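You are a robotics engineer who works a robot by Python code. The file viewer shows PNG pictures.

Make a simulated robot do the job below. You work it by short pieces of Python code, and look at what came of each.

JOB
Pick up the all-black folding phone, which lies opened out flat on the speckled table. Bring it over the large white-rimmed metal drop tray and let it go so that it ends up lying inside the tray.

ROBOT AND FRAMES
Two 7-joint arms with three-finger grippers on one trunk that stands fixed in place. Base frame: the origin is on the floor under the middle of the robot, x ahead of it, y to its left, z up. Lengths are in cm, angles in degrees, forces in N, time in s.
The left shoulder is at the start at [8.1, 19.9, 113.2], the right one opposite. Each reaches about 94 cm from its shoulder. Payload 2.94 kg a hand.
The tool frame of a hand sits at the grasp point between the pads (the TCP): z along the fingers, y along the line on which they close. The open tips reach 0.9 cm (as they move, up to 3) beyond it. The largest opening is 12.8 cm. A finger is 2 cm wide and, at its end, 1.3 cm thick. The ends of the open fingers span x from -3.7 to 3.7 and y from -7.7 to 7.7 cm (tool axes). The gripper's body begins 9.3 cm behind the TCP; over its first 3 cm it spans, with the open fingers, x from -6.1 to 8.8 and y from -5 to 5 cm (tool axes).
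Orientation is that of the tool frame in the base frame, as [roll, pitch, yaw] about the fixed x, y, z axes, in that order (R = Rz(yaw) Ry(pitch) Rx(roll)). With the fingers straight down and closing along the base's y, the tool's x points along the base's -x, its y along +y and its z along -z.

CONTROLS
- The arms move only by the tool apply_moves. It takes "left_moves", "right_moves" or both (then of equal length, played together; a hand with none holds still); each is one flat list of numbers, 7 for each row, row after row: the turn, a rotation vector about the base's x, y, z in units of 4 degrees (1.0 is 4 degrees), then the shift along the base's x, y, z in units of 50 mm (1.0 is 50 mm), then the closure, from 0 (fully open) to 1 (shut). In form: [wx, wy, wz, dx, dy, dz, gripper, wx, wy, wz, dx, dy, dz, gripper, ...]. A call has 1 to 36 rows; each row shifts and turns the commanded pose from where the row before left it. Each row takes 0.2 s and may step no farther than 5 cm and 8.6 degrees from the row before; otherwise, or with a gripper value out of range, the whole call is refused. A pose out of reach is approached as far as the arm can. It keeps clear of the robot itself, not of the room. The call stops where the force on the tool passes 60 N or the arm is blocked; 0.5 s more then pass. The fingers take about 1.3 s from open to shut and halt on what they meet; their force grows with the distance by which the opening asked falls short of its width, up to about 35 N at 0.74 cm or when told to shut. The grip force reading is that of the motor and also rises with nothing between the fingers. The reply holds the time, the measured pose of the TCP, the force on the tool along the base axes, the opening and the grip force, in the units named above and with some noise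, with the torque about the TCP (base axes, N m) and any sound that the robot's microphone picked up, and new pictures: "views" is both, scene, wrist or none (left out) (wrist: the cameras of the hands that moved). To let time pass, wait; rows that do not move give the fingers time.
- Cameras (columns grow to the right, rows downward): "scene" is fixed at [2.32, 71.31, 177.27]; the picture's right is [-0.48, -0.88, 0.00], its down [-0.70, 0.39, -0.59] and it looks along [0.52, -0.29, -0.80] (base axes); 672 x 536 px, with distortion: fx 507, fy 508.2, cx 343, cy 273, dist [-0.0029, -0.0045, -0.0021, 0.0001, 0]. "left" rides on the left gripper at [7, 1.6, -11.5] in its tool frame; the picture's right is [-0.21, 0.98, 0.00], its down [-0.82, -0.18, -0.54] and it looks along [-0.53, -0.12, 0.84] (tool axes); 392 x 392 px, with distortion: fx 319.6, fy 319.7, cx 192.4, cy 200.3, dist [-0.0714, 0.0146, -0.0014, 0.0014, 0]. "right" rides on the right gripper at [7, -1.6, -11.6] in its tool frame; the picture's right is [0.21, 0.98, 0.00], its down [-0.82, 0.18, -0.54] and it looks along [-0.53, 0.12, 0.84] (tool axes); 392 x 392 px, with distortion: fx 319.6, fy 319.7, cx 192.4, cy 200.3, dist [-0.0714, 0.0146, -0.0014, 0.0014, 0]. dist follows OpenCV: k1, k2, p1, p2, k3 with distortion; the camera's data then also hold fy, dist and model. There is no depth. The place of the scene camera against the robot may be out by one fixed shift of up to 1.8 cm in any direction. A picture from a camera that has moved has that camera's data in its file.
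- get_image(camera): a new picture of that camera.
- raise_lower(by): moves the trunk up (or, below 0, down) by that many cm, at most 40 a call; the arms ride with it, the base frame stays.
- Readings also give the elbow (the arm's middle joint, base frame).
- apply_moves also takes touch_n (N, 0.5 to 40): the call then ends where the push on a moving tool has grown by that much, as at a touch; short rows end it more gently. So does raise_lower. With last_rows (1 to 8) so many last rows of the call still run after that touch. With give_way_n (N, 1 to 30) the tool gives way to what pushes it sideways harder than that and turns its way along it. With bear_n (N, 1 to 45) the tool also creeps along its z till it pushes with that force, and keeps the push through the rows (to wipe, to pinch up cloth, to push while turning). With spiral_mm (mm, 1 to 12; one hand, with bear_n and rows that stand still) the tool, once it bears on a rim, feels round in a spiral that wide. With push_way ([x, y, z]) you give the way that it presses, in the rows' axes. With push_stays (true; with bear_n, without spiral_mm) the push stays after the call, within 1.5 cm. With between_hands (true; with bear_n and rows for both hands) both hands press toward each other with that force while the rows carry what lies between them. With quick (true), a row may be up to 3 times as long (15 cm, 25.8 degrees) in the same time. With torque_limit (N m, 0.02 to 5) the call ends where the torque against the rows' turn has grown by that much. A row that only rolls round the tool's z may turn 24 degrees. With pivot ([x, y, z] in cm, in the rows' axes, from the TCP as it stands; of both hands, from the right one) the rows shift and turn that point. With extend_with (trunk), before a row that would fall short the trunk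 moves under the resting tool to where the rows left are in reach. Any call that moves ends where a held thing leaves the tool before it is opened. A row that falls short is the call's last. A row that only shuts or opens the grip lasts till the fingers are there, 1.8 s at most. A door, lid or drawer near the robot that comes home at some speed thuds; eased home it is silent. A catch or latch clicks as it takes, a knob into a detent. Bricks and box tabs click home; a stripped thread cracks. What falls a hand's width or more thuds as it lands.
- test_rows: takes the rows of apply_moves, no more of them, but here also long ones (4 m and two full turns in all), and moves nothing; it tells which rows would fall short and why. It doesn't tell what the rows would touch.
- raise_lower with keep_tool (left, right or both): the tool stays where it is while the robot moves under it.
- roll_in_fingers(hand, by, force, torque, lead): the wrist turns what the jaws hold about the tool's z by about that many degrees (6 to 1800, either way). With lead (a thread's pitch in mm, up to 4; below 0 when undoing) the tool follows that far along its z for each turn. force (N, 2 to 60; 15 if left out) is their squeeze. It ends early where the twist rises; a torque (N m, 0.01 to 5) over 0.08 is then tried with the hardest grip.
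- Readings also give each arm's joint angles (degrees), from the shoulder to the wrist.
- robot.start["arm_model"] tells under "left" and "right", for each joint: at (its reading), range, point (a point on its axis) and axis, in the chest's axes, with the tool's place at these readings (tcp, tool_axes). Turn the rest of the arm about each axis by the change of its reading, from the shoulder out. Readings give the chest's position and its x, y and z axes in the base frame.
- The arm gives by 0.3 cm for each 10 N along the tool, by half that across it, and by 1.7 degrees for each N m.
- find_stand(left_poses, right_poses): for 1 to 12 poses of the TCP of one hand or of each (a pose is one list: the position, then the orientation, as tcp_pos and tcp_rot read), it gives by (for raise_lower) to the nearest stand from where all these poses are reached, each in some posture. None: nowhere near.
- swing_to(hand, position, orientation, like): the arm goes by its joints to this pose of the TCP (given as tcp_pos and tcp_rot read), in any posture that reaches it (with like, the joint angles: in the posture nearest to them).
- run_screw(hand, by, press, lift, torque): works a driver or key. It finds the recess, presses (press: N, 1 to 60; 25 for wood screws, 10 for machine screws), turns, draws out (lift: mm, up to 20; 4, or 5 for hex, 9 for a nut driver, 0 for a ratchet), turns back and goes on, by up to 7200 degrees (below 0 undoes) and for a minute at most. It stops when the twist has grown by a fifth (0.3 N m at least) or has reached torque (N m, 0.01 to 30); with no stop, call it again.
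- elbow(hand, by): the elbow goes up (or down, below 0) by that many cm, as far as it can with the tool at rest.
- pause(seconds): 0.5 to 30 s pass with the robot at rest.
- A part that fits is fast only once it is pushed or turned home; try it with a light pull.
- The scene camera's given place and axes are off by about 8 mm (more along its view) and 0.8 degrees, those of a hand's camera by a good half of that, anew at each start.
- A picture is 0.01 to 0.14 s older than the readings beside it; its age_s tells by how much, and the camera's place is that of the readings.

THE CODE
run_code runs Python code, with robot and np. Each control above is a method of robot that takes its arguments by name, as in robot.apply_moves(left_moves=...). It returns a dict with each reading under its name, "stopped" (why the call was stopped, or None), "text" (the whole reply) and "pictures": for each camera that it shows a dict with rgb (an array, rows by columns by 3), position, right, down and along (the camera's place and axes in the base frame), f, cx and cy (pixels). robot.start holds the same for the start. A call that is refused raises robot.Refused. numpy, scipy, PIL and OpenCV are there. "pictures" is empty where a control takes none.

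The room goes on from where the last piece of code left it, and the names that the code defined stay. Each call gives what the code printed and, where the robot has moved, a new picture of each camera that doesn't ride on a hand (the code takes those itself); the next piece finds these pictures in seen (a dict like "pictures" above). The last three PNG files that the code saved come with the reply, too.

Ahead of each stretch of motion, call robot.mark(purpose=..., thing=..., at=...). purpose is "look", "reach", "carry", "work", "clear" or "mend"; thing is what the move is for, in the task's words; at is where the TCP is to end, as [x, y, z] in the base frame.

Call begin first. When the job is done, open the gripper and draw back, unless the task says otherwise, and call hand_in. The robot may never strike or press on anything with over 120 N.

Request:
begin()

```text
The code runs in /workdir/runs/start0.
time_s: 0.0
left_tcp_pos: [44.1, 54.5, 110.62]
left_tcp_rot: [179.9, 0.0, 179.9]
left_wrist_force: [0.4, 1.1, -0.7]
left_moment: [0.0, 0.02, 0.0]
left_grip_width: 12.8
left_grip_force: 0.0
left_joint angles: [-3.1, 99.2, 60.8, 89.1, 98.5, -115.2, 7.4]
left_elbow: [13.81, 55.28, 119.51]
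right_tcp_pos: [52.64, 0.81, 110.43]
right_tcp_rot: [180.0, 0.1, -179.9]
right_wrist_force: [-0.2, -0.2, 0.2]
right_moment: [0.01, -0.02, 0.01]
right_grip_width: 12.8
right_grip_force: 0.2
right_joint angles: [120.6, 47.1, -49.3, 100.8, -79.3, 115.2, -96.0]
right_elbow: [46.18, -28.94, 119.51]
trunk travel left (down, up): [-34.8, 19.9]
chest position: [6.47, -0.01, 114.18]
chest axes: [[0.847, 0.0, -0.5316], [0.0, 1.0, 0.0], [0.5316, 0.0, 0.847]]
at 0 s; pictures: scene
```

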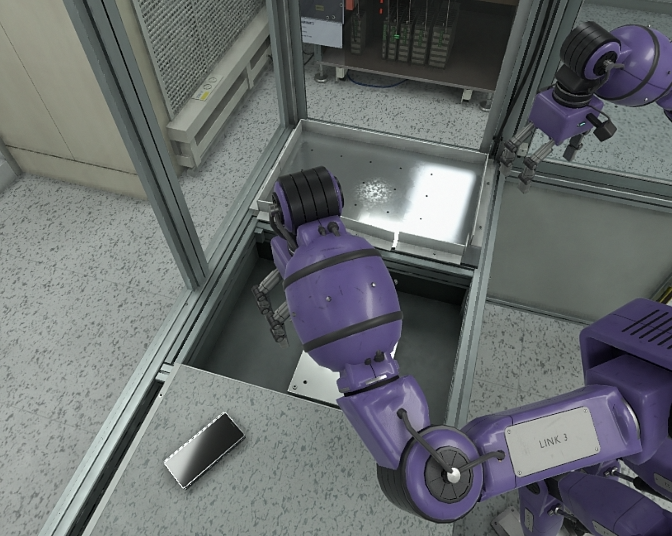

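```python
from PIL import Image
import cv2
print(robot.start.keys())
print(robot.start['text'])
P={}
for c in ['scene','left','right']:
    r=robot.get_image(camera=c)
    p=r['pictures'][c]; P[c]=p
    print(c,{k:v for k,v in p.items() if k!='rgb'})
    im=Image.fromarray(p['rgb']); im=im.resize((im.width*2,im.height*2),Image.LANCZOS); im.save(c+'.png')
print(robot.start['arm_model'])
```

```text
dict_keys(['stopped', 'text', 'time_s', 'left_tcp_pos', 'left_tcp_rot', 'left_wrist_force', 'left_moment', 'left_grip_width', 'left_grip_force', 'left_joint angles', 'left_elbow', 'right_tcp_pos', 'right_tcp_rot', 'right_wrist_force', 'right_moment', 'right_grip_width', 'right_grip_force', 'right_joint angles', 'right_elbow', 'trunk travel left (down, up)', 'chest position', 'chest axes', 'pictures', 'arm_model'])
time_s: 0.0
left_tcp_pos: [44.1, 54.5, 110.62]
left_tcp_rot: [179.9, 0.0, 179.9]
left_wrist_force: [0.4, 1.1, -0.7]
left_moment: [0.0, 0.02, 0.0]
left_grip_width: 12.8
left_grip_force: 0.0
left_joint angles: [-3.1, 99.2, 60.8, 89.1, 98.5, -115.2, 7.4]
left_elbow: [13.81, 55.28, 119.51]
right_tcp_pos: [52.64, 0.81, 110.43]
right_tcp_rot: [180.0, 0.1, -179.9]
right_wrist_force: [-0.2, -0.2, 0.2]
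right_moment: [0.01, -0.02, 0.01]
right_grip_width: 12.8
right_grip_force: 0.2
right_joint angles: [120.6, 47.1, -49.3, 100.8, -79.3, 115.2, -96.0]
right_elbow: [46.18, -28.94, 119.51]
trunk travel left (down, up): [-34.8, 19.9]
chest position: [6.47, -0.01, 114.18]
chest axes: [[0.847, 0.0, -0.5316], [0.0, 1.0, 0.0], [0.5316, 0.0, 0.847]]
scene {'position': array([  2.32,  71.31, 177.27]), 'right': array([-0.4831, -0.8755,  0.    ]), 'down': array([-0.7047,  0.3889, -0.5934]), 'along': array([ 0.5195, -0.2867, -0.8049]), 'f': 507.0, 'cx': 343.0, 'cy': 273.0, 'fy': 508.2, 'dist': array([-0.0029, -0.0045, -0.0021,  0.0001,  0.    ]), 'model': 'radial', 'age_s': 0.028}
left {'position': array([ 37.14,  55.98, 121.94]), 'right': array([2.150e-01, 9.766e-01, 7.000e-04]), 'down': array([ 0.8219, -0.1813,  0.54  ]), 'along': array([ 0.5275, -0.1155, -0.8417]), 'f': 319.6, 'cx': 192.4, 'cy': 200.3, 'fy': 319.7, 'dist': array([-0.0714,  0.0146, -0.0014,  0.0014,  0.    ]), 'model': 'radial', 'age_s': 0.043}
right {'position': array([ 45.44,  -0.86, 121.83]), 'right': array([-0.2155,  0.9765, -0.0013]), 'down': array([0.8211, 0.1819, 0.541 ]), 'along': array([ 0.5285,  0.1155, -0.841 ]), 'f': 319.6, 'cx': 192.4, 'cy': 200.3, 'fy': 319.7, 'dist': array([-0.0714,  0.0146, -0.0014,  0.0014,  0.    ]), 'model': 'radial', 'age_s': 0.042}
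{'left': {'at': [-3.11, 99.24, 60.78, 89.12, 98.51, -115.17, 7.4], 'range': [[-66.0, 170.0], [-23.0, 147.0], [-147.0, 147.0], [2.0, 144.0], [-164.0, 164.0], [-115.0, 115.0], [-172.0, 172.0]], 'point': [[2.0, 12.56, 0.0], [1.88, 19.86, 0.0], [1.8, 30.63, 1.76], [3.28, 55.37, 8.47], [8.98, 57.21, 17.93], [21.18, 54.54, 37.06], [24.1, 54.54, 32.4]], 'axis': [[0.0, -0.9553, -0.2955], [0.9985, 0.016, -0.0518], [0.0075, -0.987, -0.1608], [0.8452, 0.0922, -0.5264], [-0.5342, 0.1168, -0.8373], [-0.1096, -0.9916, -0.0685], [-0.5315, 0.0002, 0.8471]], 'slides': [False, False, False, False, False, False, False], 'tcp': [33.83, 54.53, 16.9], 'tool_axes': [[-0.8471, 0.0004, -0.5315], [0.0005, 1.0, 0.0], [0.5315, -0.0002, -0.8471]]}, 'right': {'at': [120.64, 47.14, -49.29, 100.79, -79.33, 115.16, -96.02], 'range': [[-66.0, 170.0], [-23.0, 147.0], [-147.0, 147.0], [2.0, 144.0], [-164.0, 164.0], [-115.0, 115.0], [-172.0, 172.0]], 'point': [[2.0, -12.56, 0.0], [3.86, -18.9, 3.11], [12.0, -22.68, 9.33], [30.97, -28.85, 25.48], [31.68, -19.74, 31.95], [28.34, 0.83, 41.33], [31.27, 0.83, 36.67]], 'axis': [[0.0, -0.9553, 0.2955], [0.5097, -0.2542, -0.8219], [0.7455, -0.3465, 0.5694], [-0.6665, -0.3962, 0.6315], [-0.1462, 0.9001, 0.4104], [-0.8418, 0.1047, -0.5295], [0.5324, 0.0, -0.8465]], 'slides': [False, False, False, False, False, False, False], 'tcp': [41.01, 0.83, 21.18], 'tool_axes': [[-0.8465, -0.0002, -0.5324], [-0.0002, 1.0, -0.0001], [0.5324, 0.0, -0.8465]]}}
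at 0 s; pictures: scene.png, left.png, right.png
```

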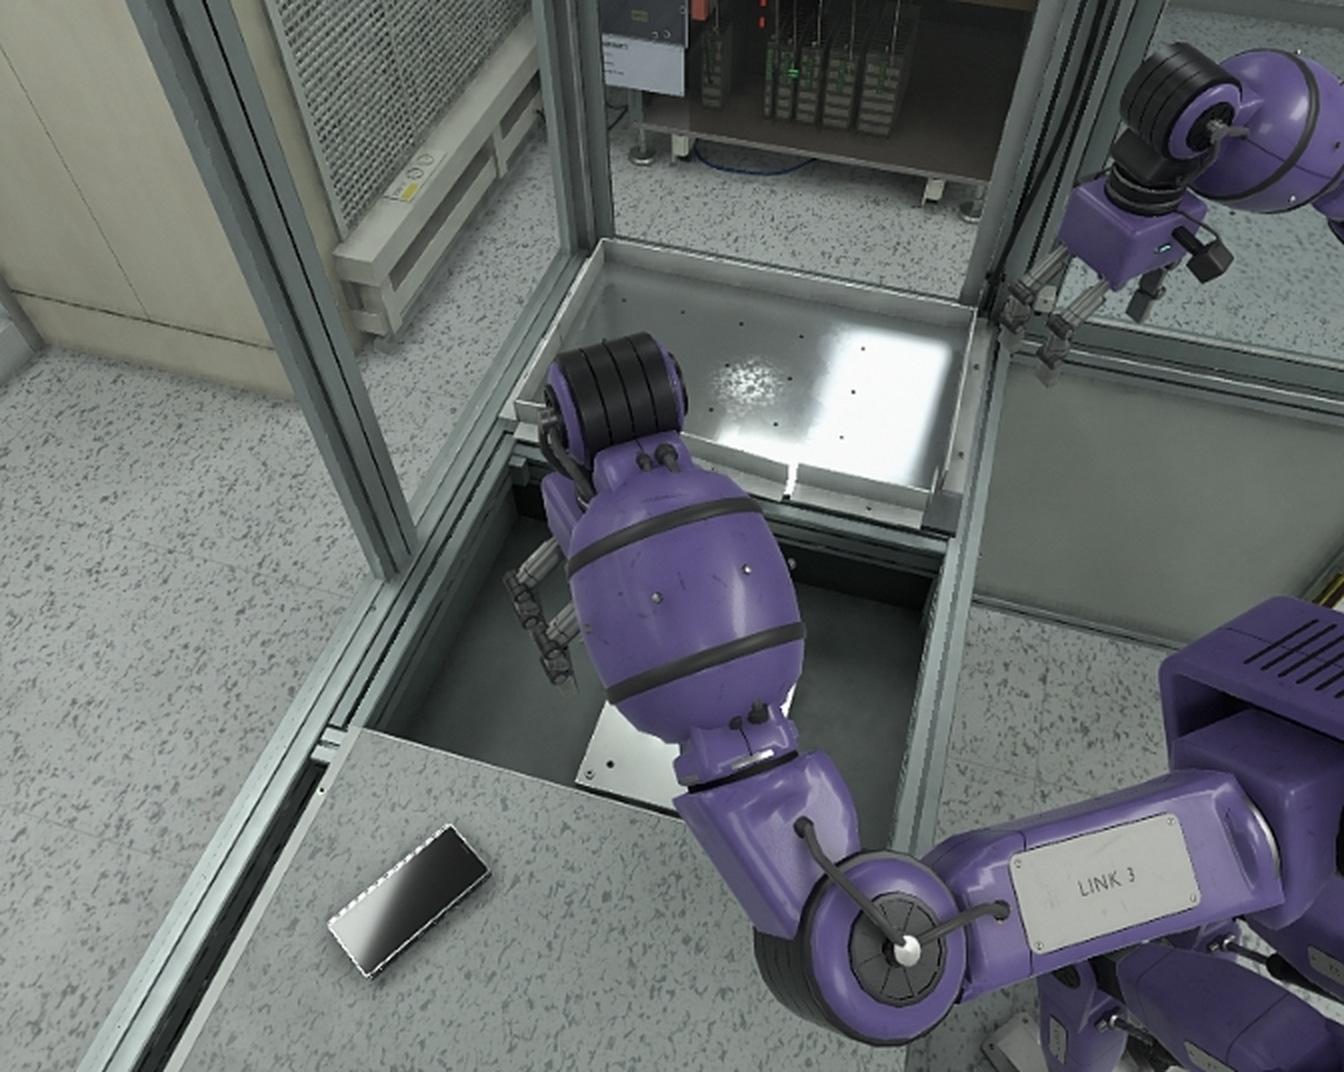

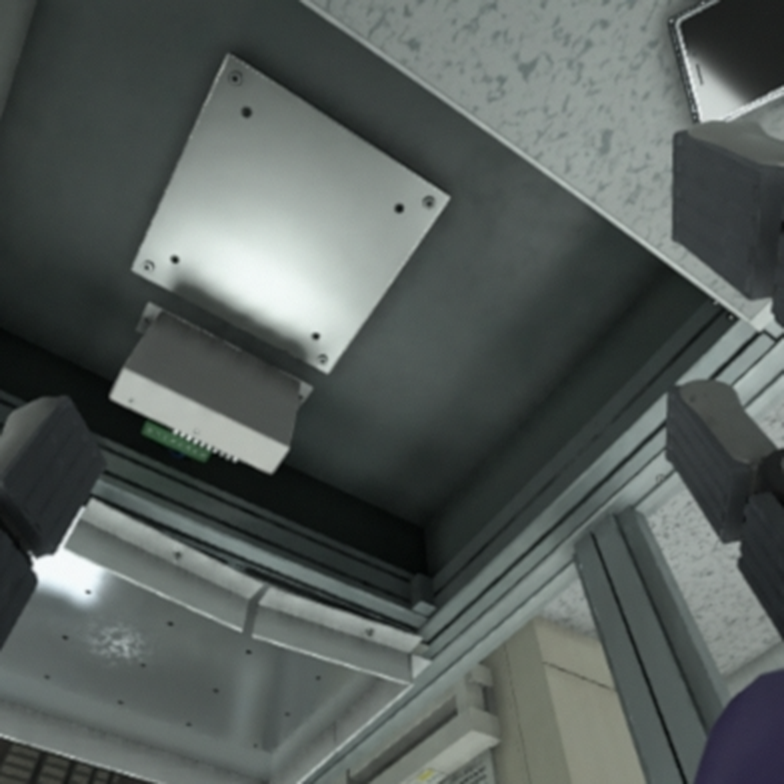

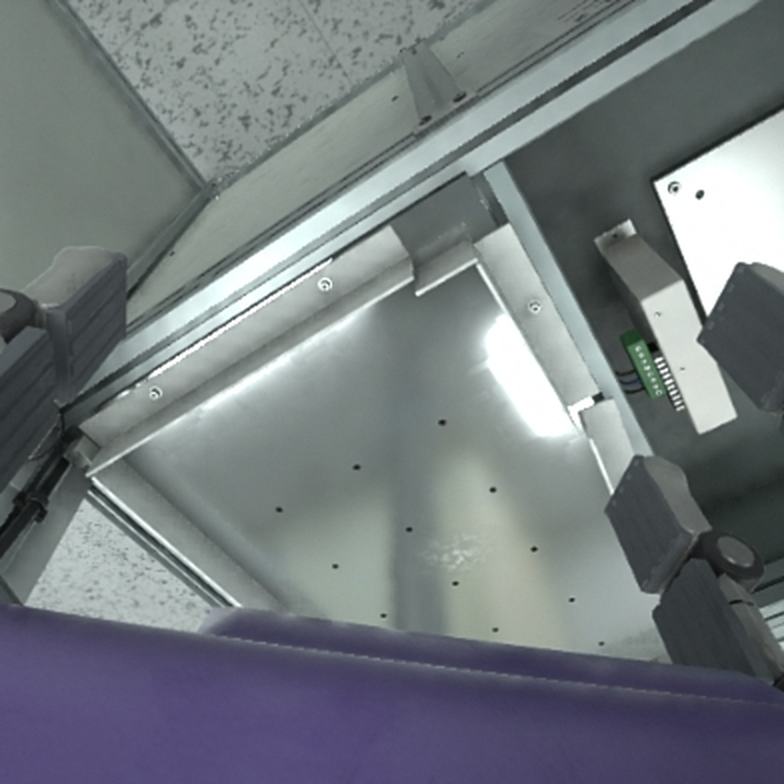

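```python
def crop(p,box,s,name):
    im=Image.fromarray(p['rgb']).crop(box); im=im.resize((im.width*s,im.height*s),Image.BICUBIC); im.save(name)
crop(P['scene'],(140,350,280,500),7,'a.png')
crop(P['left'],(292,0,392,180),6,'b.png')
crop(P['scene'],(240,100,520,290),4,'c.png')
def ray(p,uv):
    K=np.array([[p['f'],0,p['cx']],[0,p.get('fy',p['f']),p['cy']],[0,0,1]])
    n=cv2.undistortPoints(np.array([[uv]],float),K,np.array(p['dist']))[0,0]
    d=p['right']*n[0]+p['down']*n[1]+p['along']
    return np.array(p['position'],float),d/np.linalg.norm(d)
def onz(p,uv,z):
    o,d=ray(p,uv); return o+d*(z-o[2])/d[2]
def tri(*obs):
    A=np.zeros((3,3));b=np.zeros(3);R=[]
    for p,uv in obs:
        o,d=ray(p,uv);M=np.eye(3)-np.outer(d,d);A+=M;b+=M@o;R.append((o,M))
    x=np.linalg.solve(A,b)
    return x.round(2),[round(np.linalg.norm(M@(x-o)),2) for o,M in R]
def proj(p,X):
    X=np.atleast_2d(np.array(X,float))-p['position']
    c=np.stack([X@p['right'],X@p['down'],X@p['along']],1)
    K=np.array([[p['f'],0,p['cx']],[0,p.get('fy',p['f']),p['cy']],[0,0,1]])
    return cv2.projectPoints(c,np.zeros(3),np.zeros(3),K,np.array(p['dist']))[0][:,0]
```

```text
at 0 s; pictures: a.png, b.png, c.png
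```

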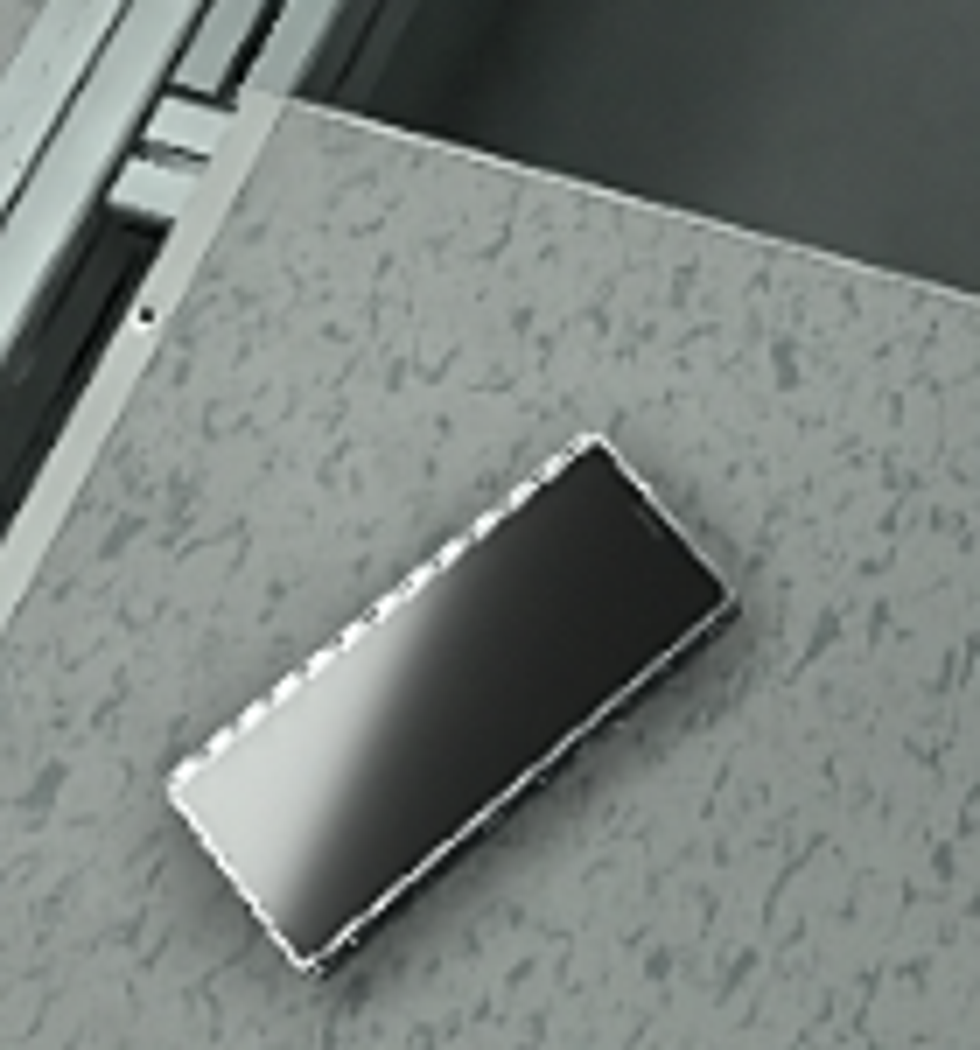

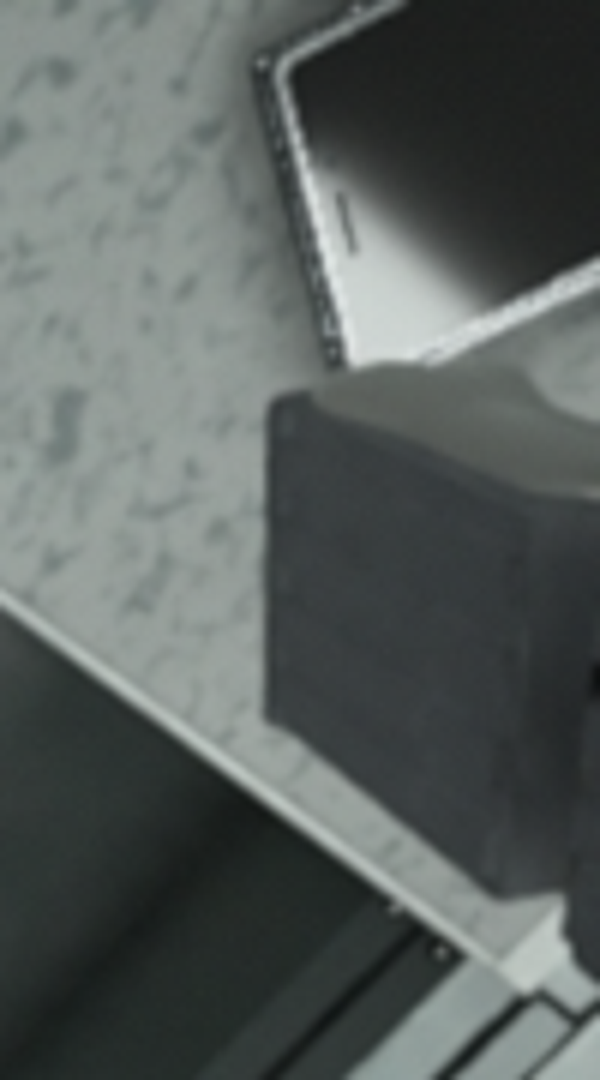

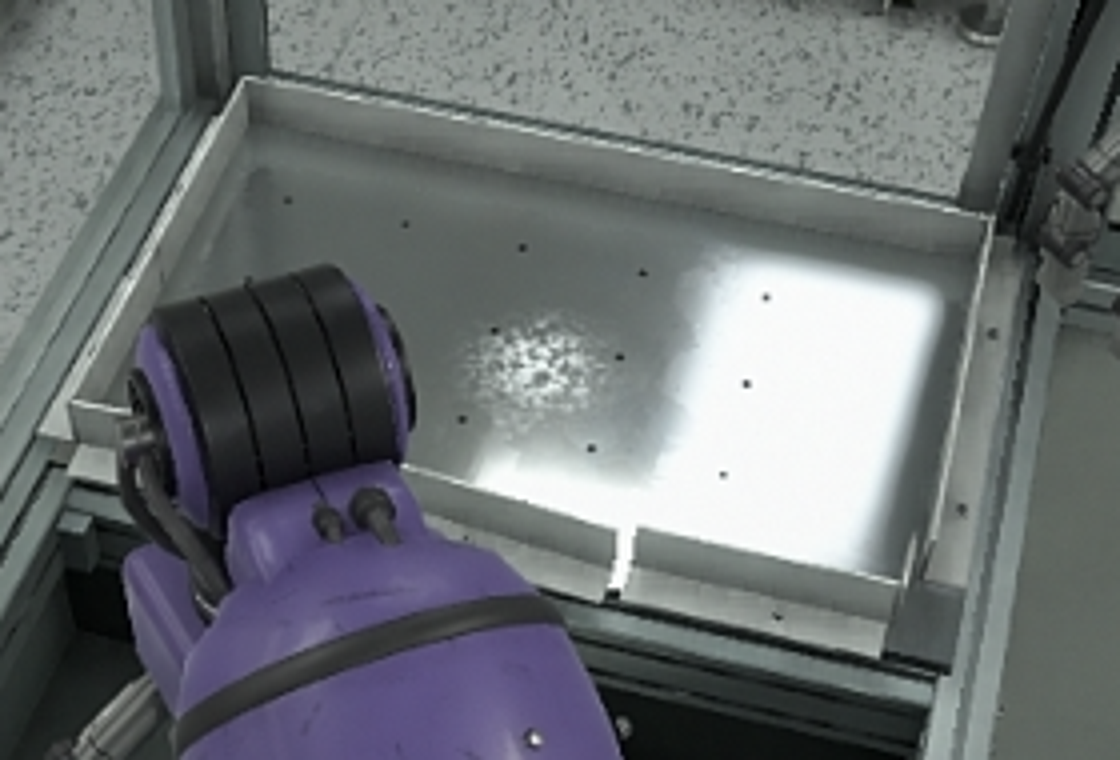

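```python
def cp(x0,y0,s): return lambda X,Y:(x0+X/s-0.5,y0+Y/s-0.5)
a=cp(140,350,7);b=cp(292,0,6);c=cp(240,100,4);h=cp(0,0,2)
S,L,R=P['scene'],P['left'],P['right']
print('phone corner',tri((S,a(735,597)),(L,b(280,66))))
print('speaker',tri((S,a(648,520)),(L,b(346,224))))
print('blot',tri((S,a(785,365)),(L,b(66,425))))
print('table corner',tri((S,a(285,102)),(L,b(503,968))))
print('plate corner',tri((S,h(576,781)),(L,h(450,197))))
print('tray corner nearleft',tri((S,c(70,403)),(L,h(412,682))))
print('tray corner nearright',tri((S,c(903,583)),(R,h(476,261))))
print('tray corner far right',tri((S,c(992,217)),(R,h(88,474))))
for s_,r_ in [((723,474),(442,422)),((747,383),(357,467)),((766,297),(279,510)),((591,448),(493,490)),((620,357),(409,529)),((643,273),(335,566)),((462,419),(534,549)),((495,330),(455,583))]:
    print('hole',tri((S,c(*s_)),(R,h(*r_))))
```

```text
phone corner (array([41.28, 72.4 , 78.78]), [np.float64(0.54), np.float64(0.54)])
speaker (array([44.41, 73.67, 79.1 ]), [np.float64(0.53), np.float64(0.53)])
blot (array([47.8 , 68.42, 76.85]), [np.float64(0.54), np.float64(0.54)])
table corner (array([62.17, 78.29, 79.15]), [np.float64(0.73), np.float64(0.73)])
plate corner (array([55.49, 58.47, 55.66]), [np.float64(0.3), np.float64(0.3)])
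tray corner nearleft (array([91.81, 46.57, 85.52]), [np.float64(0.04), np.float64(0.04)])
tray corner nearright (array([57.51,  7.61, 82.43]), [np.float64(0.91), np.float64(0.91)])
tray corner far right (array([ 78.84, -16.01,  85.11]), [np.float64(0.64), np.float64(0.64)])
hole (array([72.47,  9.78, 78.97]), [np.float64(0.71), np.float64(0.71)])
hole (array([78.15,  3.96, 79.49]), [np.float64(0.65), np.float64(0.65)])
hole (array([84.11, -1.77, 79.87]), [np.float64(0.61), np.float64(0.61)])
hole (array([78.57, 16.07, 78.93]), [np.float64(0.63), np.float64(0.63)])
hole (array([84.5 ,  9.99, 79.23]), [np.float64(0.55), np.float64(0.55)])
hole (array([90.44,  4.26, 79.57]), [np.float64(0.49), np.float64(0.49)])
hole (array([84.97, 22.19, 78.8 ]), [np.float64(0.52), np.float64(0.52)])
hole (array([90.87, 16.12, 79.1 ]), [np.float64(0.42), np.float64(0.42)])
at 0 s; pictures: none, as the robot has not moved
```

```python
pc=[a(594,430),a(738,597),a(307,975),a(163,790)]
for z in (77,78.5,80):
    C=np.array([onz(S,q,z) for q in pc]); print(z,C.round(1).tolist(),C.mean(0).round(1),[np.linalg.norm(C[i]-C[(i+1)%4]).round(1) for i in range(4)])
    d=(C[3]-C[0])+(C[2]-C[1]); print(np.degrees(np.arctan2(d[1],d[0])))
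T=np.array([onz(S,c(*q),84) for q in [(70,403),(903,583),(992,217),(246,78)]]);print(T.round(1),T.mean(0))
for n,q in [('post1 base',(395,565)),('post far',(590,245)),('post right',(985,300))]:
    print(n,onz(S,h(*q),79).round(1))
print(tri((S,h(410,556)),(L,h(578,540))),tri((S,h(386,580)),(L,h(636,510))))
for q in [(356,729),(680,816),(900,1050),(185,1070)]: print(onz(S,h(*q),77.5).round(1))
```

```text
77 [[48.1, 73.8, 77.0], [41.5, 72.0, 77.0], [37.5, 86.1, 77.0], [44.1, 88.0, 77.0]] [42.8 80.  77. ] [np.float64(6.9), np.float64(14.6), np.float64(6.9), np.float64(14.7)]
105.63978095577906
78.5 [[47.4, 73.8, 78.5], [40.9, 72.0, 78.5], [37.0, 85.8, 78.5], [43.5, 87.7, 78.5]] [42.2 79.9 78.5] [np.float64(6.8), np.float64(14.4), np.float64(6.8), np.float64(14.5)]
105.63978095577903
80 [[46.7, 73.8, 80.0], [40.3, 72.0, 80.0], [36.5, 85.6, 80.0], [42.9, 87.5, 80.0]] [41.6 79.7 80. ] [np.float64(6.6), np.float64(14.1), np.float64(6.6), np.float64(14.3)]
105.63978095577907
[[ 93.3  46.2  84. ]
 [ 55.6   8.7  84. ]
 [ 78.9 -16.5  84. ]
 [117.6  21.8  84. ]] [86.34421703 15.03319011 84.        ]
post1 base [80.2 68.  79. ]
post far [123.4  21.6  79. ]
post right [ 83.9 -23.6  79. ]
(array([82.24, 65.13, 78.42]), [np.float64(1.23), np.float64(1.23)]) (array([77.97, 69.39, 80.67]), [np.float64(0.59), np.float64(0.59)])
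[62.6 78.9 77.5]
[37.2 52.9 77.5]
[ 8.4 46.1 77.5]
[ 37.7 102.7  77.5]
at 0 s; pictures: none, as the robot has not moved
```

```python
from scipy.spatial.transform import Rotation as Rot
def show(r):
    print(r['text'])
for yaw in (105.6,-74.4):
    print(yaw, robot.find_stand(left_poses=[[42.3,79.9,80,180,0,yaw],[42.3,79.9,92,180,0,yaw]])['text'])
for pos in ([76,18],[80,20],[84,18]):
  for yaw in (45,135,-135):
    print(pos,yaw, robot.find_stand(left_poses=[pos+[82,180,0,yaw],pos+[93,180,0,yaw]])['text'])
```

```text
105.6 by: None
-74.4 by: None
[76, 18] 45 by: None
[76, 18] 135 by: None
[76, 18] -135 by: None
[80, 20] 45 by: None
[80, 20] 135 by: None
[80, 20] -135 by: None
[84, 18] 45 by: None
[84, 18] 135 by: None
[84, 18] -135 by: None
at 0 s; pictures: scene
```

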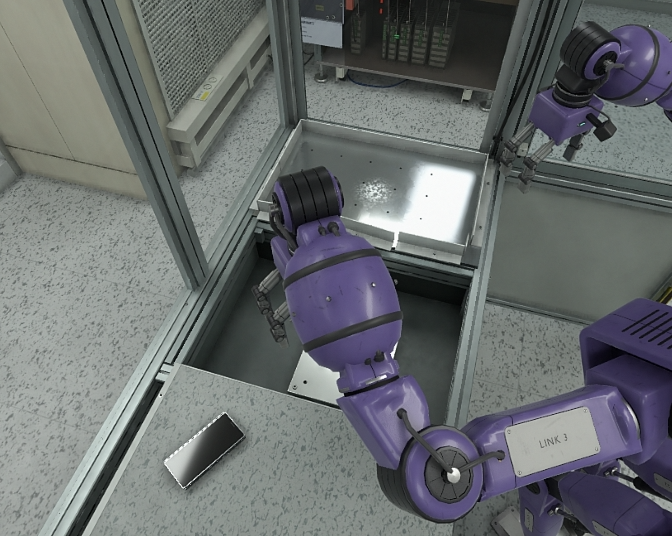

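```python
def Rm(rpy): return Rot.from_euler('xyz',rpy,degrees=True)
cur=dict(pos=np.array(robot.start['left_tcp_pos']),R=Rm(robot.start['left_tcp_rot']))
def row(p0,R0,p1,R1,g):
    w=np.degrees((R1*R0.inv()).as_rotvec())/4
    return list(w)+list((np.array(p1)-p0)/5)+[g]
for yaw in (105.6,-74.4):
  for pos in ([42.3,79.9,80],[42.8,78,80],[43.3,76,80]):
    r=robot.test_rows(left_moves=[float(x) for x in row(cur['pos'],cur['R'],pos,Rm([180,0,yaw]),0)])
    print(yaw,pos,r['text'])
    print('   ',robot.find_stand(left_poses=[pos+[180,0,yaw]])['text'])
```

```text
105.6 [42.3, 79.9, 80] every row is in reach
    by: None
105.6 [42.8, 78, 80] every row is in reach
    by: -20.0
105.6 [43.3, 76, 80] every row is in reach
    by: -10.0
-74.4 [42.3, 79.9, 80] every row is in reach
    by: None
-74.4 [42.8, 78, 80] every row is in reach
    by: -20.0
-74.4 [43.3, 76, 80] every row is in reach
    by: -10.0
at 0 s; pictures: scene
```

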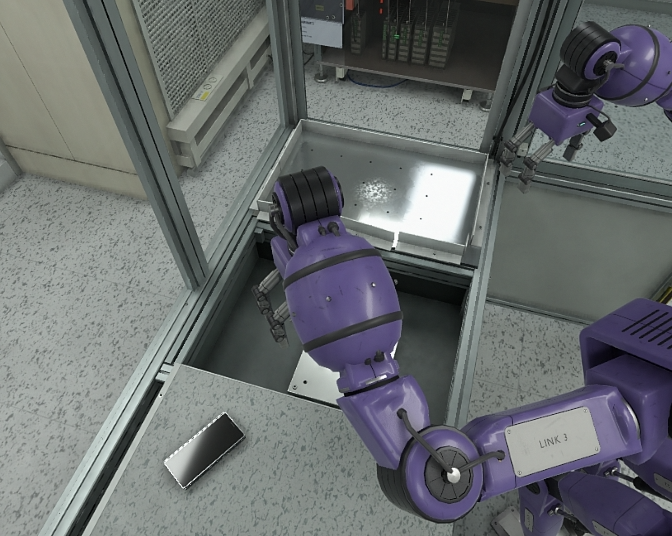

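```python
def tr(wps,start=None):
    p,Rr=(cur['pos'],cur['R']) if start is None else start
    rows=[]
    for q,rpy in wps:
        R1=Rm(rpy) if not isinstance(rpy,Rot) else rpy
        rows+=row(np.array(p,float),Rr,q,R1,0); p,Rr=np.array(q,float),R1
    return robot.test_rows(left_moves=[float(x) for x in rows])['text']
for yaw in (105.6,-74.4):
  for pos in ([42.8,80.8,79],[43.3,81.6,79],[44.3,83.4,79]):
    print(yaw,pos,tr([(pos[:2]+[92],[180,0,yaw]),(pos,[180,0,yaw])]))
for yaw,y2 in ((105.6,45),(-74.4,-135)):
  for pos in ([72,12],[75,14],[78,16],[82,16]):
    print(yaw,pos,tr([([42.3,79.9,92],[180,0,yaw]),([42.3,79.9,80],[180,0,yaw]),([42.3,79.9,95],[180,0,yaw]),(pos+[95],[180,0,y2]),(pos+[82],[180,0,y2])]))
```

```text
105.6 [42.8, 80.8, 79] left hand would fall short: row 1, 2 (row 1: joint 1, 5 at its end (1 is at the shoulder); short by 1.3 cm and 3.0 degrees; another posture of the arm reaches the last pose; with extend_with the robot looks for a place from which the rows are in reach)
105.6 [43.3, 81.6, 79] left hand would fall short: row 1, 2 (row 1: joint 1, 5 at its end (1 is at the shoulder); short by 2.5 cm and 6.0 degrees; the last pose is in reach with the trunk moved by -5.0 cm; with extend_with the robot looks for a place from which the rows are in reach)
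105.6 [44.3, 83.4, 79] left hand would fall short: row 1, 2 (row 1: joint 1, 5 at its end (1 is at the shoulder); short by 5.2 cm and 11.0 degrees; no clear posture reaches the last pose from here; it does with the tool turned by [26.0, -15.0, 0.0] degrees about the base axes; with extend_with the robot looks for a place from which the rows are in reach)
-74.4 [42.8, 80.8, 79] left hand would fall short: row 1, 2 (row 1: joint 1, 5 at its end (1 is at the shoulder); short by 1.2 cm and 4.0 degrees; another posture of the arm reaches the last pose; with extend_with the robot looks for a place from which the rows are in reach)
-74.4 [43.3, 81.6, 79] left hand would fall short: row 1, 2 (row 1: joint 1, 5 at its end (1 is at the shoulder); short by 2.5 cm and 8.0 degrees; the last pose is in reach with the trunk moved by -5.0 cm; with extend_with the robot looks for a place from which the rows are in reach)
-74.4 [44.3, 83.4, 79] left hand would fall short: row 1, 2 (row 1: joint 1, 5 at its end (1 is at the shoulder); short by 5.1 cm and 15.0 degrees; no clear posture reaches the last pose from here; it does with the tool turned by [26.0, -15.0, 0.0] degrees about the base axes; with extend_with the robot looks for a place from which the rows are in reach)
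105.6 [72, 12] left hand would fall short: row 4, 5 (row 4: the arm would meet the robot's body; short by 10.8 cm and 9.0 degrees; another posture of the arm reaches the last pose; with extend_with the robot looks for a place from which the rows are in reach)
105.6 [75, 14] left hand would fall short: row 4, 5 (row 4: the arm would meet the robot's body; short by 13.3 cm and 11.0 degrees; the last pose is in reach with the trunk moved by 5.0 cm; with extend_with the robot looks for a place from which the rows are in reach)
105.6 [78, 16] left hand would fall short: row 4, 5 (row 4: the arm would meet the robot's body; short by 15.7 cm and 13.0 degrees; no clear posture reaches the last pose from here; it does with the tool turned by [11.0, -11.0, 0.0] degrees about the base axes; with extend_with the robot looks for a place from which the rows are in reach)
105.6 [82, 16] left hand would fall short: row 4, 5 (row 4: the arm would meet the robot's body; short by 21.0 cm and 17.0 degrees; no clear posture reaches the last pose from here; it does with the tool turned by [21.0, -21.0, 0.0] degrees about the base axes; with extend_with the robot looks for a place from which the rows are in reach)
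-74.4 [72, 12] left hand would fall short: row 2, 3, 4, 5 (row 2: joint 1, 5 at its end (1 is at the shoulder); short by 10.0 cm and 0.0 degrees; another posture of the arm reaches the last pose; with extend_with the robot looks for a place from which the rows are in reach)
-74.4 [75, 14] left hand would fall short: row 2, 3, 4, 5 (row 2: joint 1, 5 at its end (1 is at the shoulder); short by 10.0 cm and 0.0 degrees; another posture of the arm reaches the last pose; with extend_with the robot looks for a place from which the rows are in reach)
-74.4 [78, 16] left hand would fall short: row 2, 3, 4, 5 (row 2: joint 1, 5 at its end (1 is at the shoulder); short by 10.0 cm and 0.0 degrees; no clear posture reaches the last pose from here; it does with the tool turned by [-11.0, -11.0, 0.0] degrees about the base axes; with extend_with the robot looks for a place from which the rows are in reach)
-74.4 [82, 16] left hand would fall short: row 2, 3, 4, 5 (row 2: joint 1, 5 at its end (1 is at the shoulder); short by 10.0 cm and 0.0 degrees; no clear posture reaches the last pose from here; it does with the tool turned by [-21.0, -21.0, 0.0] degrees about the base axes; with extend_with the robot looks for a place from which the rows are in reach)
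at 0 s; pictures: scene
```

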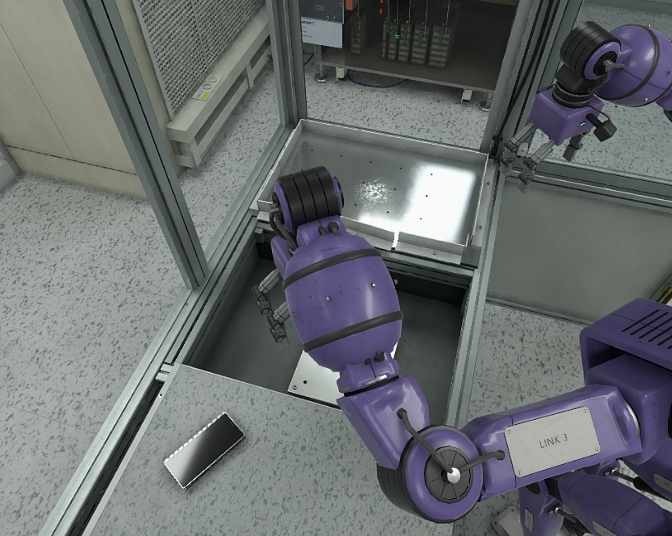

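```python
AM=robot.start['arm_model']
def fk(q,side='left',chest=None):
    m=AM[side]; Rr=np.eye(3); t=np.zeros(3); pts=[]
    for i in range(7):
        p=np.array(m['point'][i]); ax=np.array(m['axis'][i]); ax=ax/np.linalg.norm(ax)
        pts.append(Rr@p+t)
        Ri=Rot.from_rotvec(ax*np.radians(q[i]-m['at'][i])).as_matrix()
        t=Rr@(p-Ri@p)+t; Rr=Rr@Ri
    pts.append(Rr@np.array(m['tcp'])+t); Rt=Rr@np.array(m['tool_axes']).T
    cpos,cax=chest if chest is not None else (robot.start['chest position'],robot.start['chest axes'])
    C=np.array(cax).T
    return np.array(pts)@C.T+np.array(cpos), C@Rt
print(fk(AM['left']['at'])[0].round(1),fk(AM['left']['at'])[1].round(2))
print(fk(AM['right']['at'],'right')[0].round(1))
for pos in ([70,12],[72,14],[74,16],[76,18],[78,20],[80,22]):
    print(pos,[robot.find_stand(left_poses=[pos+[82,180,0,y]])['text'] for y in (45,)],[robot.find_stand(right_poses=[[pos[0],5]+[82,180,0,y]])['text'] for y in (45,)])
```

```text
[[  8.2  12.6 113.1]
 [  8.1  19.8 113.2]
 [  8.9  30.6 114.7]
 [ 13.8  55.4 119.6]
 [ 23.6  57.2 124.6]
 [ 44.1  54.5 134.3]
 [ 44.1  54.5 128.8]
 [ 44.1  54.5 110.5]] [[-1.  0. -0.]
 [ 0.  1. -0.]
 [ 0. -0. -1.]]
[[  8.2 -12.6 113.1]
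 [ 11.4 -18.9 114.8]
 [ 21.6 -22.7 115.7]
 [ 46.2 -28.9 119.3]
 [ 50.3 -19.8 124.4]
 [ 52.4   0.8 134.1]
 [ 52.4   0.8 128.6]
 [ 52.5   0.8 110.3]]
[70, 12] ['by: 0.0'] ['by: -10.0']
[72, 14] ['by: 0.0'] ['by: -10.0']
[74, 16] ['by: 0.0'] ['by: -10.0']
[76, 18] ['by: None'] ['by: None']
[78, 20] ['by: None'] ['by: None']
[80, 22] ['by: None'] ['by: None']
at 0 s; pictures: scene
```

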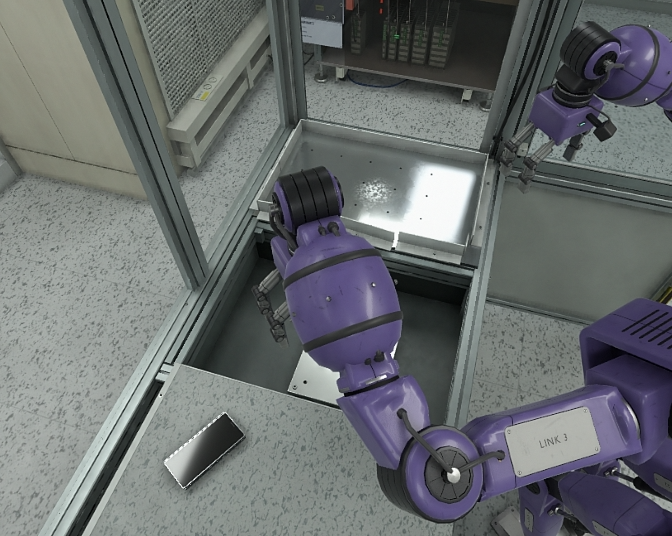

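```python
from scipy.optimize import least_squares
rng=np.array(AM['left']['range'])
def ik(pos,Rt,q0,chest=None,w=0.002):
    q0=np.clip(q0,rng[:,0]+.01,rng[:,1]-.01)
    def f(q):
        p,Rr=fk(q,chest=chest)
        return np.r_[p[-1]-pos,20*Rot.from_matrix(Rr@Rt.as_matrix().T).as_rotvec(),w*(q-q0)]
    s=least_squares(f,q0,bounds=(rng[:,0],rng[:,1]));return s.x,np.linalg.norm(s.fun[:6])
for dz in (0,-8):
  ch=(np.array(robot.start['chest position'])+[0,0,dz],robot.start['chest axes'])
  for yaw in (105.6,-74.4):
    for tgt in ([42.3,79.9,80],[42.7,78.5,80]):
      q=np.array(AM['left']['at']);p0=cur['pos']+[0,0,dz]
      rv=(Rm([180,0,yaw])*cur['R'].inv()).as_rotvec()
      for s in np.linspace(0,1,12): q,e=ik(p0+s*(np.array(tgt)+[0,0,8]-p0),Rot.from_rotvec(rv*s)*cur['R'],q,ch)
      for z in (6,4,2,0): q,e=ik(np.array(tgt)+[0,0,z],Rm([180,0,yaw]),q,ch)
      print(dz,yaw,tgt,q.round(0),round(e,2))
for yaw,y2s in ((105.6,(45,90,135)),(-74.4,(-135,180,-90))):
  for y2 in y2s:
   for pos in ([73,13],[74,17],[72,22]):
    print(yaw,y2,pos,tr([([42.7,78.5,90],[180,0,yaw]),([42.7,78.5,80],[180,0,yaw]),([42.7,76,93],[180,0,yaw]),([62,48,93],[180,0,yaw-30]),(pos+[92],[180,0,y2]),(pos+[82],[180,0,y2])])[:170])
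```

```text
0 105.6 [42.3, 79.9, 80] [  43.   84.   -6.   31.   82.  -85. -120.] 0.0
0 105.6 [42.7, 78.5, 80] [  37.   85.   -3.   39.   85.  -84. -115.] 0.0
0 -74.4 [42.3, 79.9, 80] [ 43.  84.  -8.  32.  84. -84.  61.] 0.0
0 -74.4 [42.7, 78.5, 80] [ 37.  86.  -7.  39.  88. -83.  65.] 0.0
-8 105.6 [42.3, 79.9, 80] [  40.   91.   -3.   36.   86.  -90. -117.] 0.0
-8 105.6 [42.7, 78.5, 80] [  33.   92.   -2.   42.   91.  -89. -113.] 0.0
-8 -74.4 [42.3, 79.9, 80] [-66. 124.  28.  30. 164. -71.  50.] 0.49
-8 -74.4 [42.7, 78.5, 80] [-64. 123.  31.  32. 159. -71.  53.] 0.0
105.6 45 [73, 13] left hand would fall short: row 5 (row 5: the arm would meet the robot's body; short by 10.3 cm and 9.0 degrees; another posture of the arm reaches the last pose; with ex
105.6 45 [74, 17] left hand would fall short: row 5 (row 5: the arm would meet the robot's body; short by 8.2 cm and 7.0 degrees; another posture of the arm reaches the last pose; with ext
105.6 45 [72, 22] left hand would fall short: row 5 (row 5: the arm would meet the robot's body; short by 3.5 cm and 4.0 degrees; another posture of the arm reaches the last pose; with ext
105.6 90 [73, 13] left hand would fall short: row 5 (row 5: the arm would meet the robot's body; short by 9.0 cm and 4.0 degrees; another posture of the arm reaches the last pose; with ext
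105.6 90 [74, 17] left hand would fall short: row 5 (row 5: the arm would meet the robot's body; short by 8.3 cm and 4.0 degrees; another posture of the arm reaches the last pose; with ext
105.6 90 [72, 22] left hand would fall short: row 5 (row 5: the arm would meet the robot's body; short by 2.3 cm and 1.0 degrees; another posture of the arm reaches the last pose; with ext
105.6 135 [73, 13] left hand would fall short: row 5 (row 5: the arm would meet the robot's body; short by 6.7 cm and 10.0 degrees; another posture of the arm reaches the last pose; with ex
105.6 135 [74, 17] left hand would fall short: row 5 (row 5: the arm would meet the robot's body; short by 6.8 cm and 12.0 degrees; another posture of the arm reaches the last pose; with ex
105.6 135 [72, 22] every row is in reach
-74.4 -135 [73, 13] left hand would fall short: row 5 (row 5: the arm would meet the robot's body; short by 10.3 cm and 9.0 degrees; another posture of the arm reaches the last pose; with ex
-74.4 -135 [74, 17] left hand would fall short: row 5 (row 5: the arm would meet the robot's body; short by 8.3 cm and 7.0 degrees; another posture of the arm reaches the last pose; with ext
-74.4 -135 [72, 22] left hand would fall short: row 5 (row 5: the arm would meet the robot's body; short by 3.2 cm and 4.0 degrees; another posture of the arm reaches the last pose; with ext
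-74.4 180 [73, 13] left hand would fall short: row 5 (row 5: the arm would meet the robot's body; short by 8.9 cm and 19.0 degrees; another posture of the arm reaches the last pose; with ex
-74.4 180 [74, 17] left hand would fall short: row 5 (row 5: the arm would meet the robot's body; short by 9.5 cm and 22.0 degrees; another posture of the arm reaches the last pose; with ex
-74.4 180 [72, 22] left hand would fall short: row 5 (row 5: the arm would meet the robot's body; short by 4.1 cm and 11.0 degrees; another posture of the arm reaches the last pose; with ex
-74.4 -90 [73, 13] left hand would fall short: row 5 (row 5: the arm would meet the robot's body; short by 8.0 cm and 3.0 degrees; another posture of the arm reaches the last pose; with ext
-74.4 -90 [74, 17] left hand would fall short: row 5 (row 5: the arm would meet the robot's body; short by 8.1 cm and 3.0 degrees; another posture of the arm reaches the last pose; with ext
-74.4 -90 [72, 22] left hand would fall short: row 5 (row 5: the arm would meet the robot's body; short by 2.3 cm and 1.0 degrees; another posture of the arm reaches the last pose; with ext
at 0 s; pictures: scene
```

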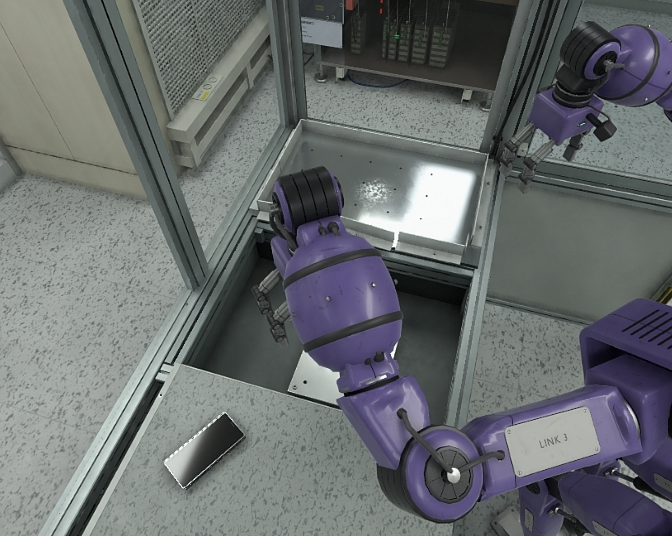

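```python
def tr2(wps,rsh,start=None):
    p,Rr=(cur['pos'],cur['R']) if start is None else start
    rows=[];rr=[]
    for i,(q,rpy) in enumerate(wps):
        R1=Rm(rpy) if not isinstance(rpy,Rot) else rpy
        rows+=row(np.array(p,float),Rr,q,R1,0.45); p,Rr=np.array(q,float),R1
        rr+=[0,0,0]+list(np.array(rsh.get(i,[0,0,0]))/5)+[0]
    return robot.test_rows(left_moves=[float(x) for x in rows],right_moves=[float(x) for x in rr])['text']
for yaw,y2s in ((105.6,(45,75)),(-74.4,(-135,-105))):
  for y2 in y2s:
   for sh in ([0,-8,0],[0,-12,0],[-3,-16,0]):
    pos=[74,12]
    print(yaw,y2,sh,tr2([([42.7,78.5,90],[180,0,yaw]),([42.7,78.5,80],[180,0,yaw]),([42.7,76,93],[180,0,yaw]),([62,48,93],[180,0,yaw-30]),(pos+[92],[180,0,y2]),(pos+[81],[180,0,y2])],{3:sh})[:170])
```

```text
105.6 45 [0, -8, 0] left hand would fall short: row 5, 6 (row 5: the arm would meet the robot's body; short by 10.5 cm and 9.0 degrees; another posture of the arm reaches the last pose; with
105.6 45 [0, -12, 0] left hand would fall short: row 5, 6 (row 5: the arm would meet the robot's body; short by 10.5 cm and 9.0 degrees; another posture of the arm reaches the last pose; with
105.6 45 [-3, -16, 0] left hand would fall short: row 5, 6 (row 5: the arm would meet the robot's body; short by 10.5 cm and 9.0 degrees; another posture of the arm reaches the last pose; with
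105.6 75 [0, -8, 0] left hand would fall short: row 5, 6 (row 5: the arm would meet the robot's body; short by 10.5 cm and 0.0 degrees; another posture of the arm reaches the last pose; with
105.6 75 [0, -12, 0] left hand would fall short: row 5, 6 (row 5: the arm would meet the robot's body; short by 10.5 cm and 0.0 degrees; another posture of the arm reaches the last pose; with
105.6 75 [-3, -16, 0] left hand would fall short: row 5, 6 (row 5: the arm would meet the robot's body; short by 10.5 cm and 0.0 degrees; another posture of the arm reaches the last pose; with
-74.4 -135 [0, -8, 0] left hand would fall short: row 5, 6 (row 5: the arm would meet the robot's body; short by 11.8 cm and 10.0 degrees; another posture of the arm reaches the last pose; wit
-74.4 -135 [0, -12, 0] left hand would fall short: row 5, 6 (row 5: the arm would meet the robot's body; short by 11.8 cm and 10.0 degrees; another posture of the arm reaches the last pose; wit
-74.4 -135 [-3, -16, 0] left hand would fall short: row 5, 6 (row 5: the arm would meet the robot's body; short by 11.8 cm and 10.0 degrees; another posture of the arm reaches the last pose; wit
-74.4 -105 [0, -8, 0] left hand would fall short: row 5, 6 (row 5: the arm would meet the robot's body; short by 10.7 cm and 0.0 degrees; another posture of the arm reaches the last pose; with
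-74.4 -105 [0, -12, 0] left hand would fall short: row 5, 6 (row 5: the arm would meet the robot's body; short by 10.7 cm and 0.0 degrees; another posture of the arm reaches the last pose; with
-74.4 -105 [-3, -16, 0] left hand would fall short: row 5, 6 (row 5: the arm would meet the robot's body; short by 10.7 cm and 0.0 degrees; another posture of the arm reaches the last pose; with
at 0 s; pictures: scene
```

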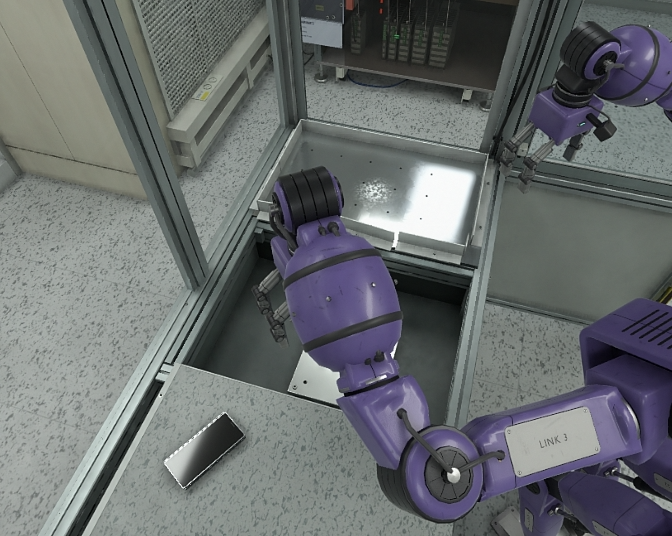

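```python
def ease(n,k=0.25):
    t=(np.arange(n)+.5)/n; v=np.minimum(1,np.minimum(t,1-t)/k+0.1); return np.r_[0,np.cumsum(v)/v.sum()]
def seg(p0,R0,p1,R1,g0,g1,n):
    s=ease(n); rv=np.degrees((R1*R0.inv()).as_rotvec()); d=np.array(p1,float)-np.array(p0,float); rows=[]
    for i in range(n):
        ds=s[i+1]-s[i]; rows+=list(rv*ds/4)+list(d*ds/5)+[g0+(g1-g0)*s[i+1]]
    return [float(x) for x in rows]
Rg=Rm([180,0,105.6]); p1=np.array([42.7,78.3,88.5])
rows=seg(cur['pos'],cur['R'],p1,Rg,0,0.28,12)
t=robot.test_rows(left_moves=rows+seg(p1,Rg,[42.5,79.2,79.5],Rg,.28,.28,4))['text'];print(t)
if t.startswith('every'):
    robot.mark(purpose='reach',thing='all-black folding phone',at=[42.5,79.2,80.3])
    r=robot.apply_moves(left_moves=rows,views='both');show(r)
    cur=dict(pos=p1,R=Rg)
    L1=r['pictures']['left'];r1=r
    crop(L1,(0,0,392,392),3,'a.png')
```

```text
every row is in reach
time_s: 3.0
left_tcp_pos: [42.81, 78.5, 88.68]
left_tcp_rot: [-179.7, 0.1, 105.8]
left_wrist_force: [-0.2, 0.3, -0.6]
left_moment: [0.0, -0.02, -0.01]
left_grip_width: 9.3
left_grip_force: 0.1
left_joint angles: [33.4, 94.4, -5.8, 42.5, 95.4, -87.7, -112.6]
left_elbow: [18.18, 55.13, 113.51]
right_tcp_pos: [52.64, 0.81, 110.45]
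right_tcp_rot: [180.0, 0.1, -179.9]
right_wrist_force: [0.4, -0.2, -0.3]
right_moment: [-0.01, 0.0, 0.01]
right_grip_width: 12.8
right_grip_force: 0.1
right_joint angles: [120.7, 47.2, -49.3, 100.8, -79.3, 115.2, -96.0]
right_elbow: [46.18, -28.94, 119.51]
left joints allow a turn about the tool's z of: [60.0, -280.0]
trunk travel left (down, up): [-34.8, 19.9]
chest position: [6.48, -0.01, 114.14]
chest axes: [[0.8468, 0.0, -0.5319], [0.0, 1.0, 0.0], [0.5319, 0.0, 0.8468]]
at 3 s; pictures: scene, a.png
```

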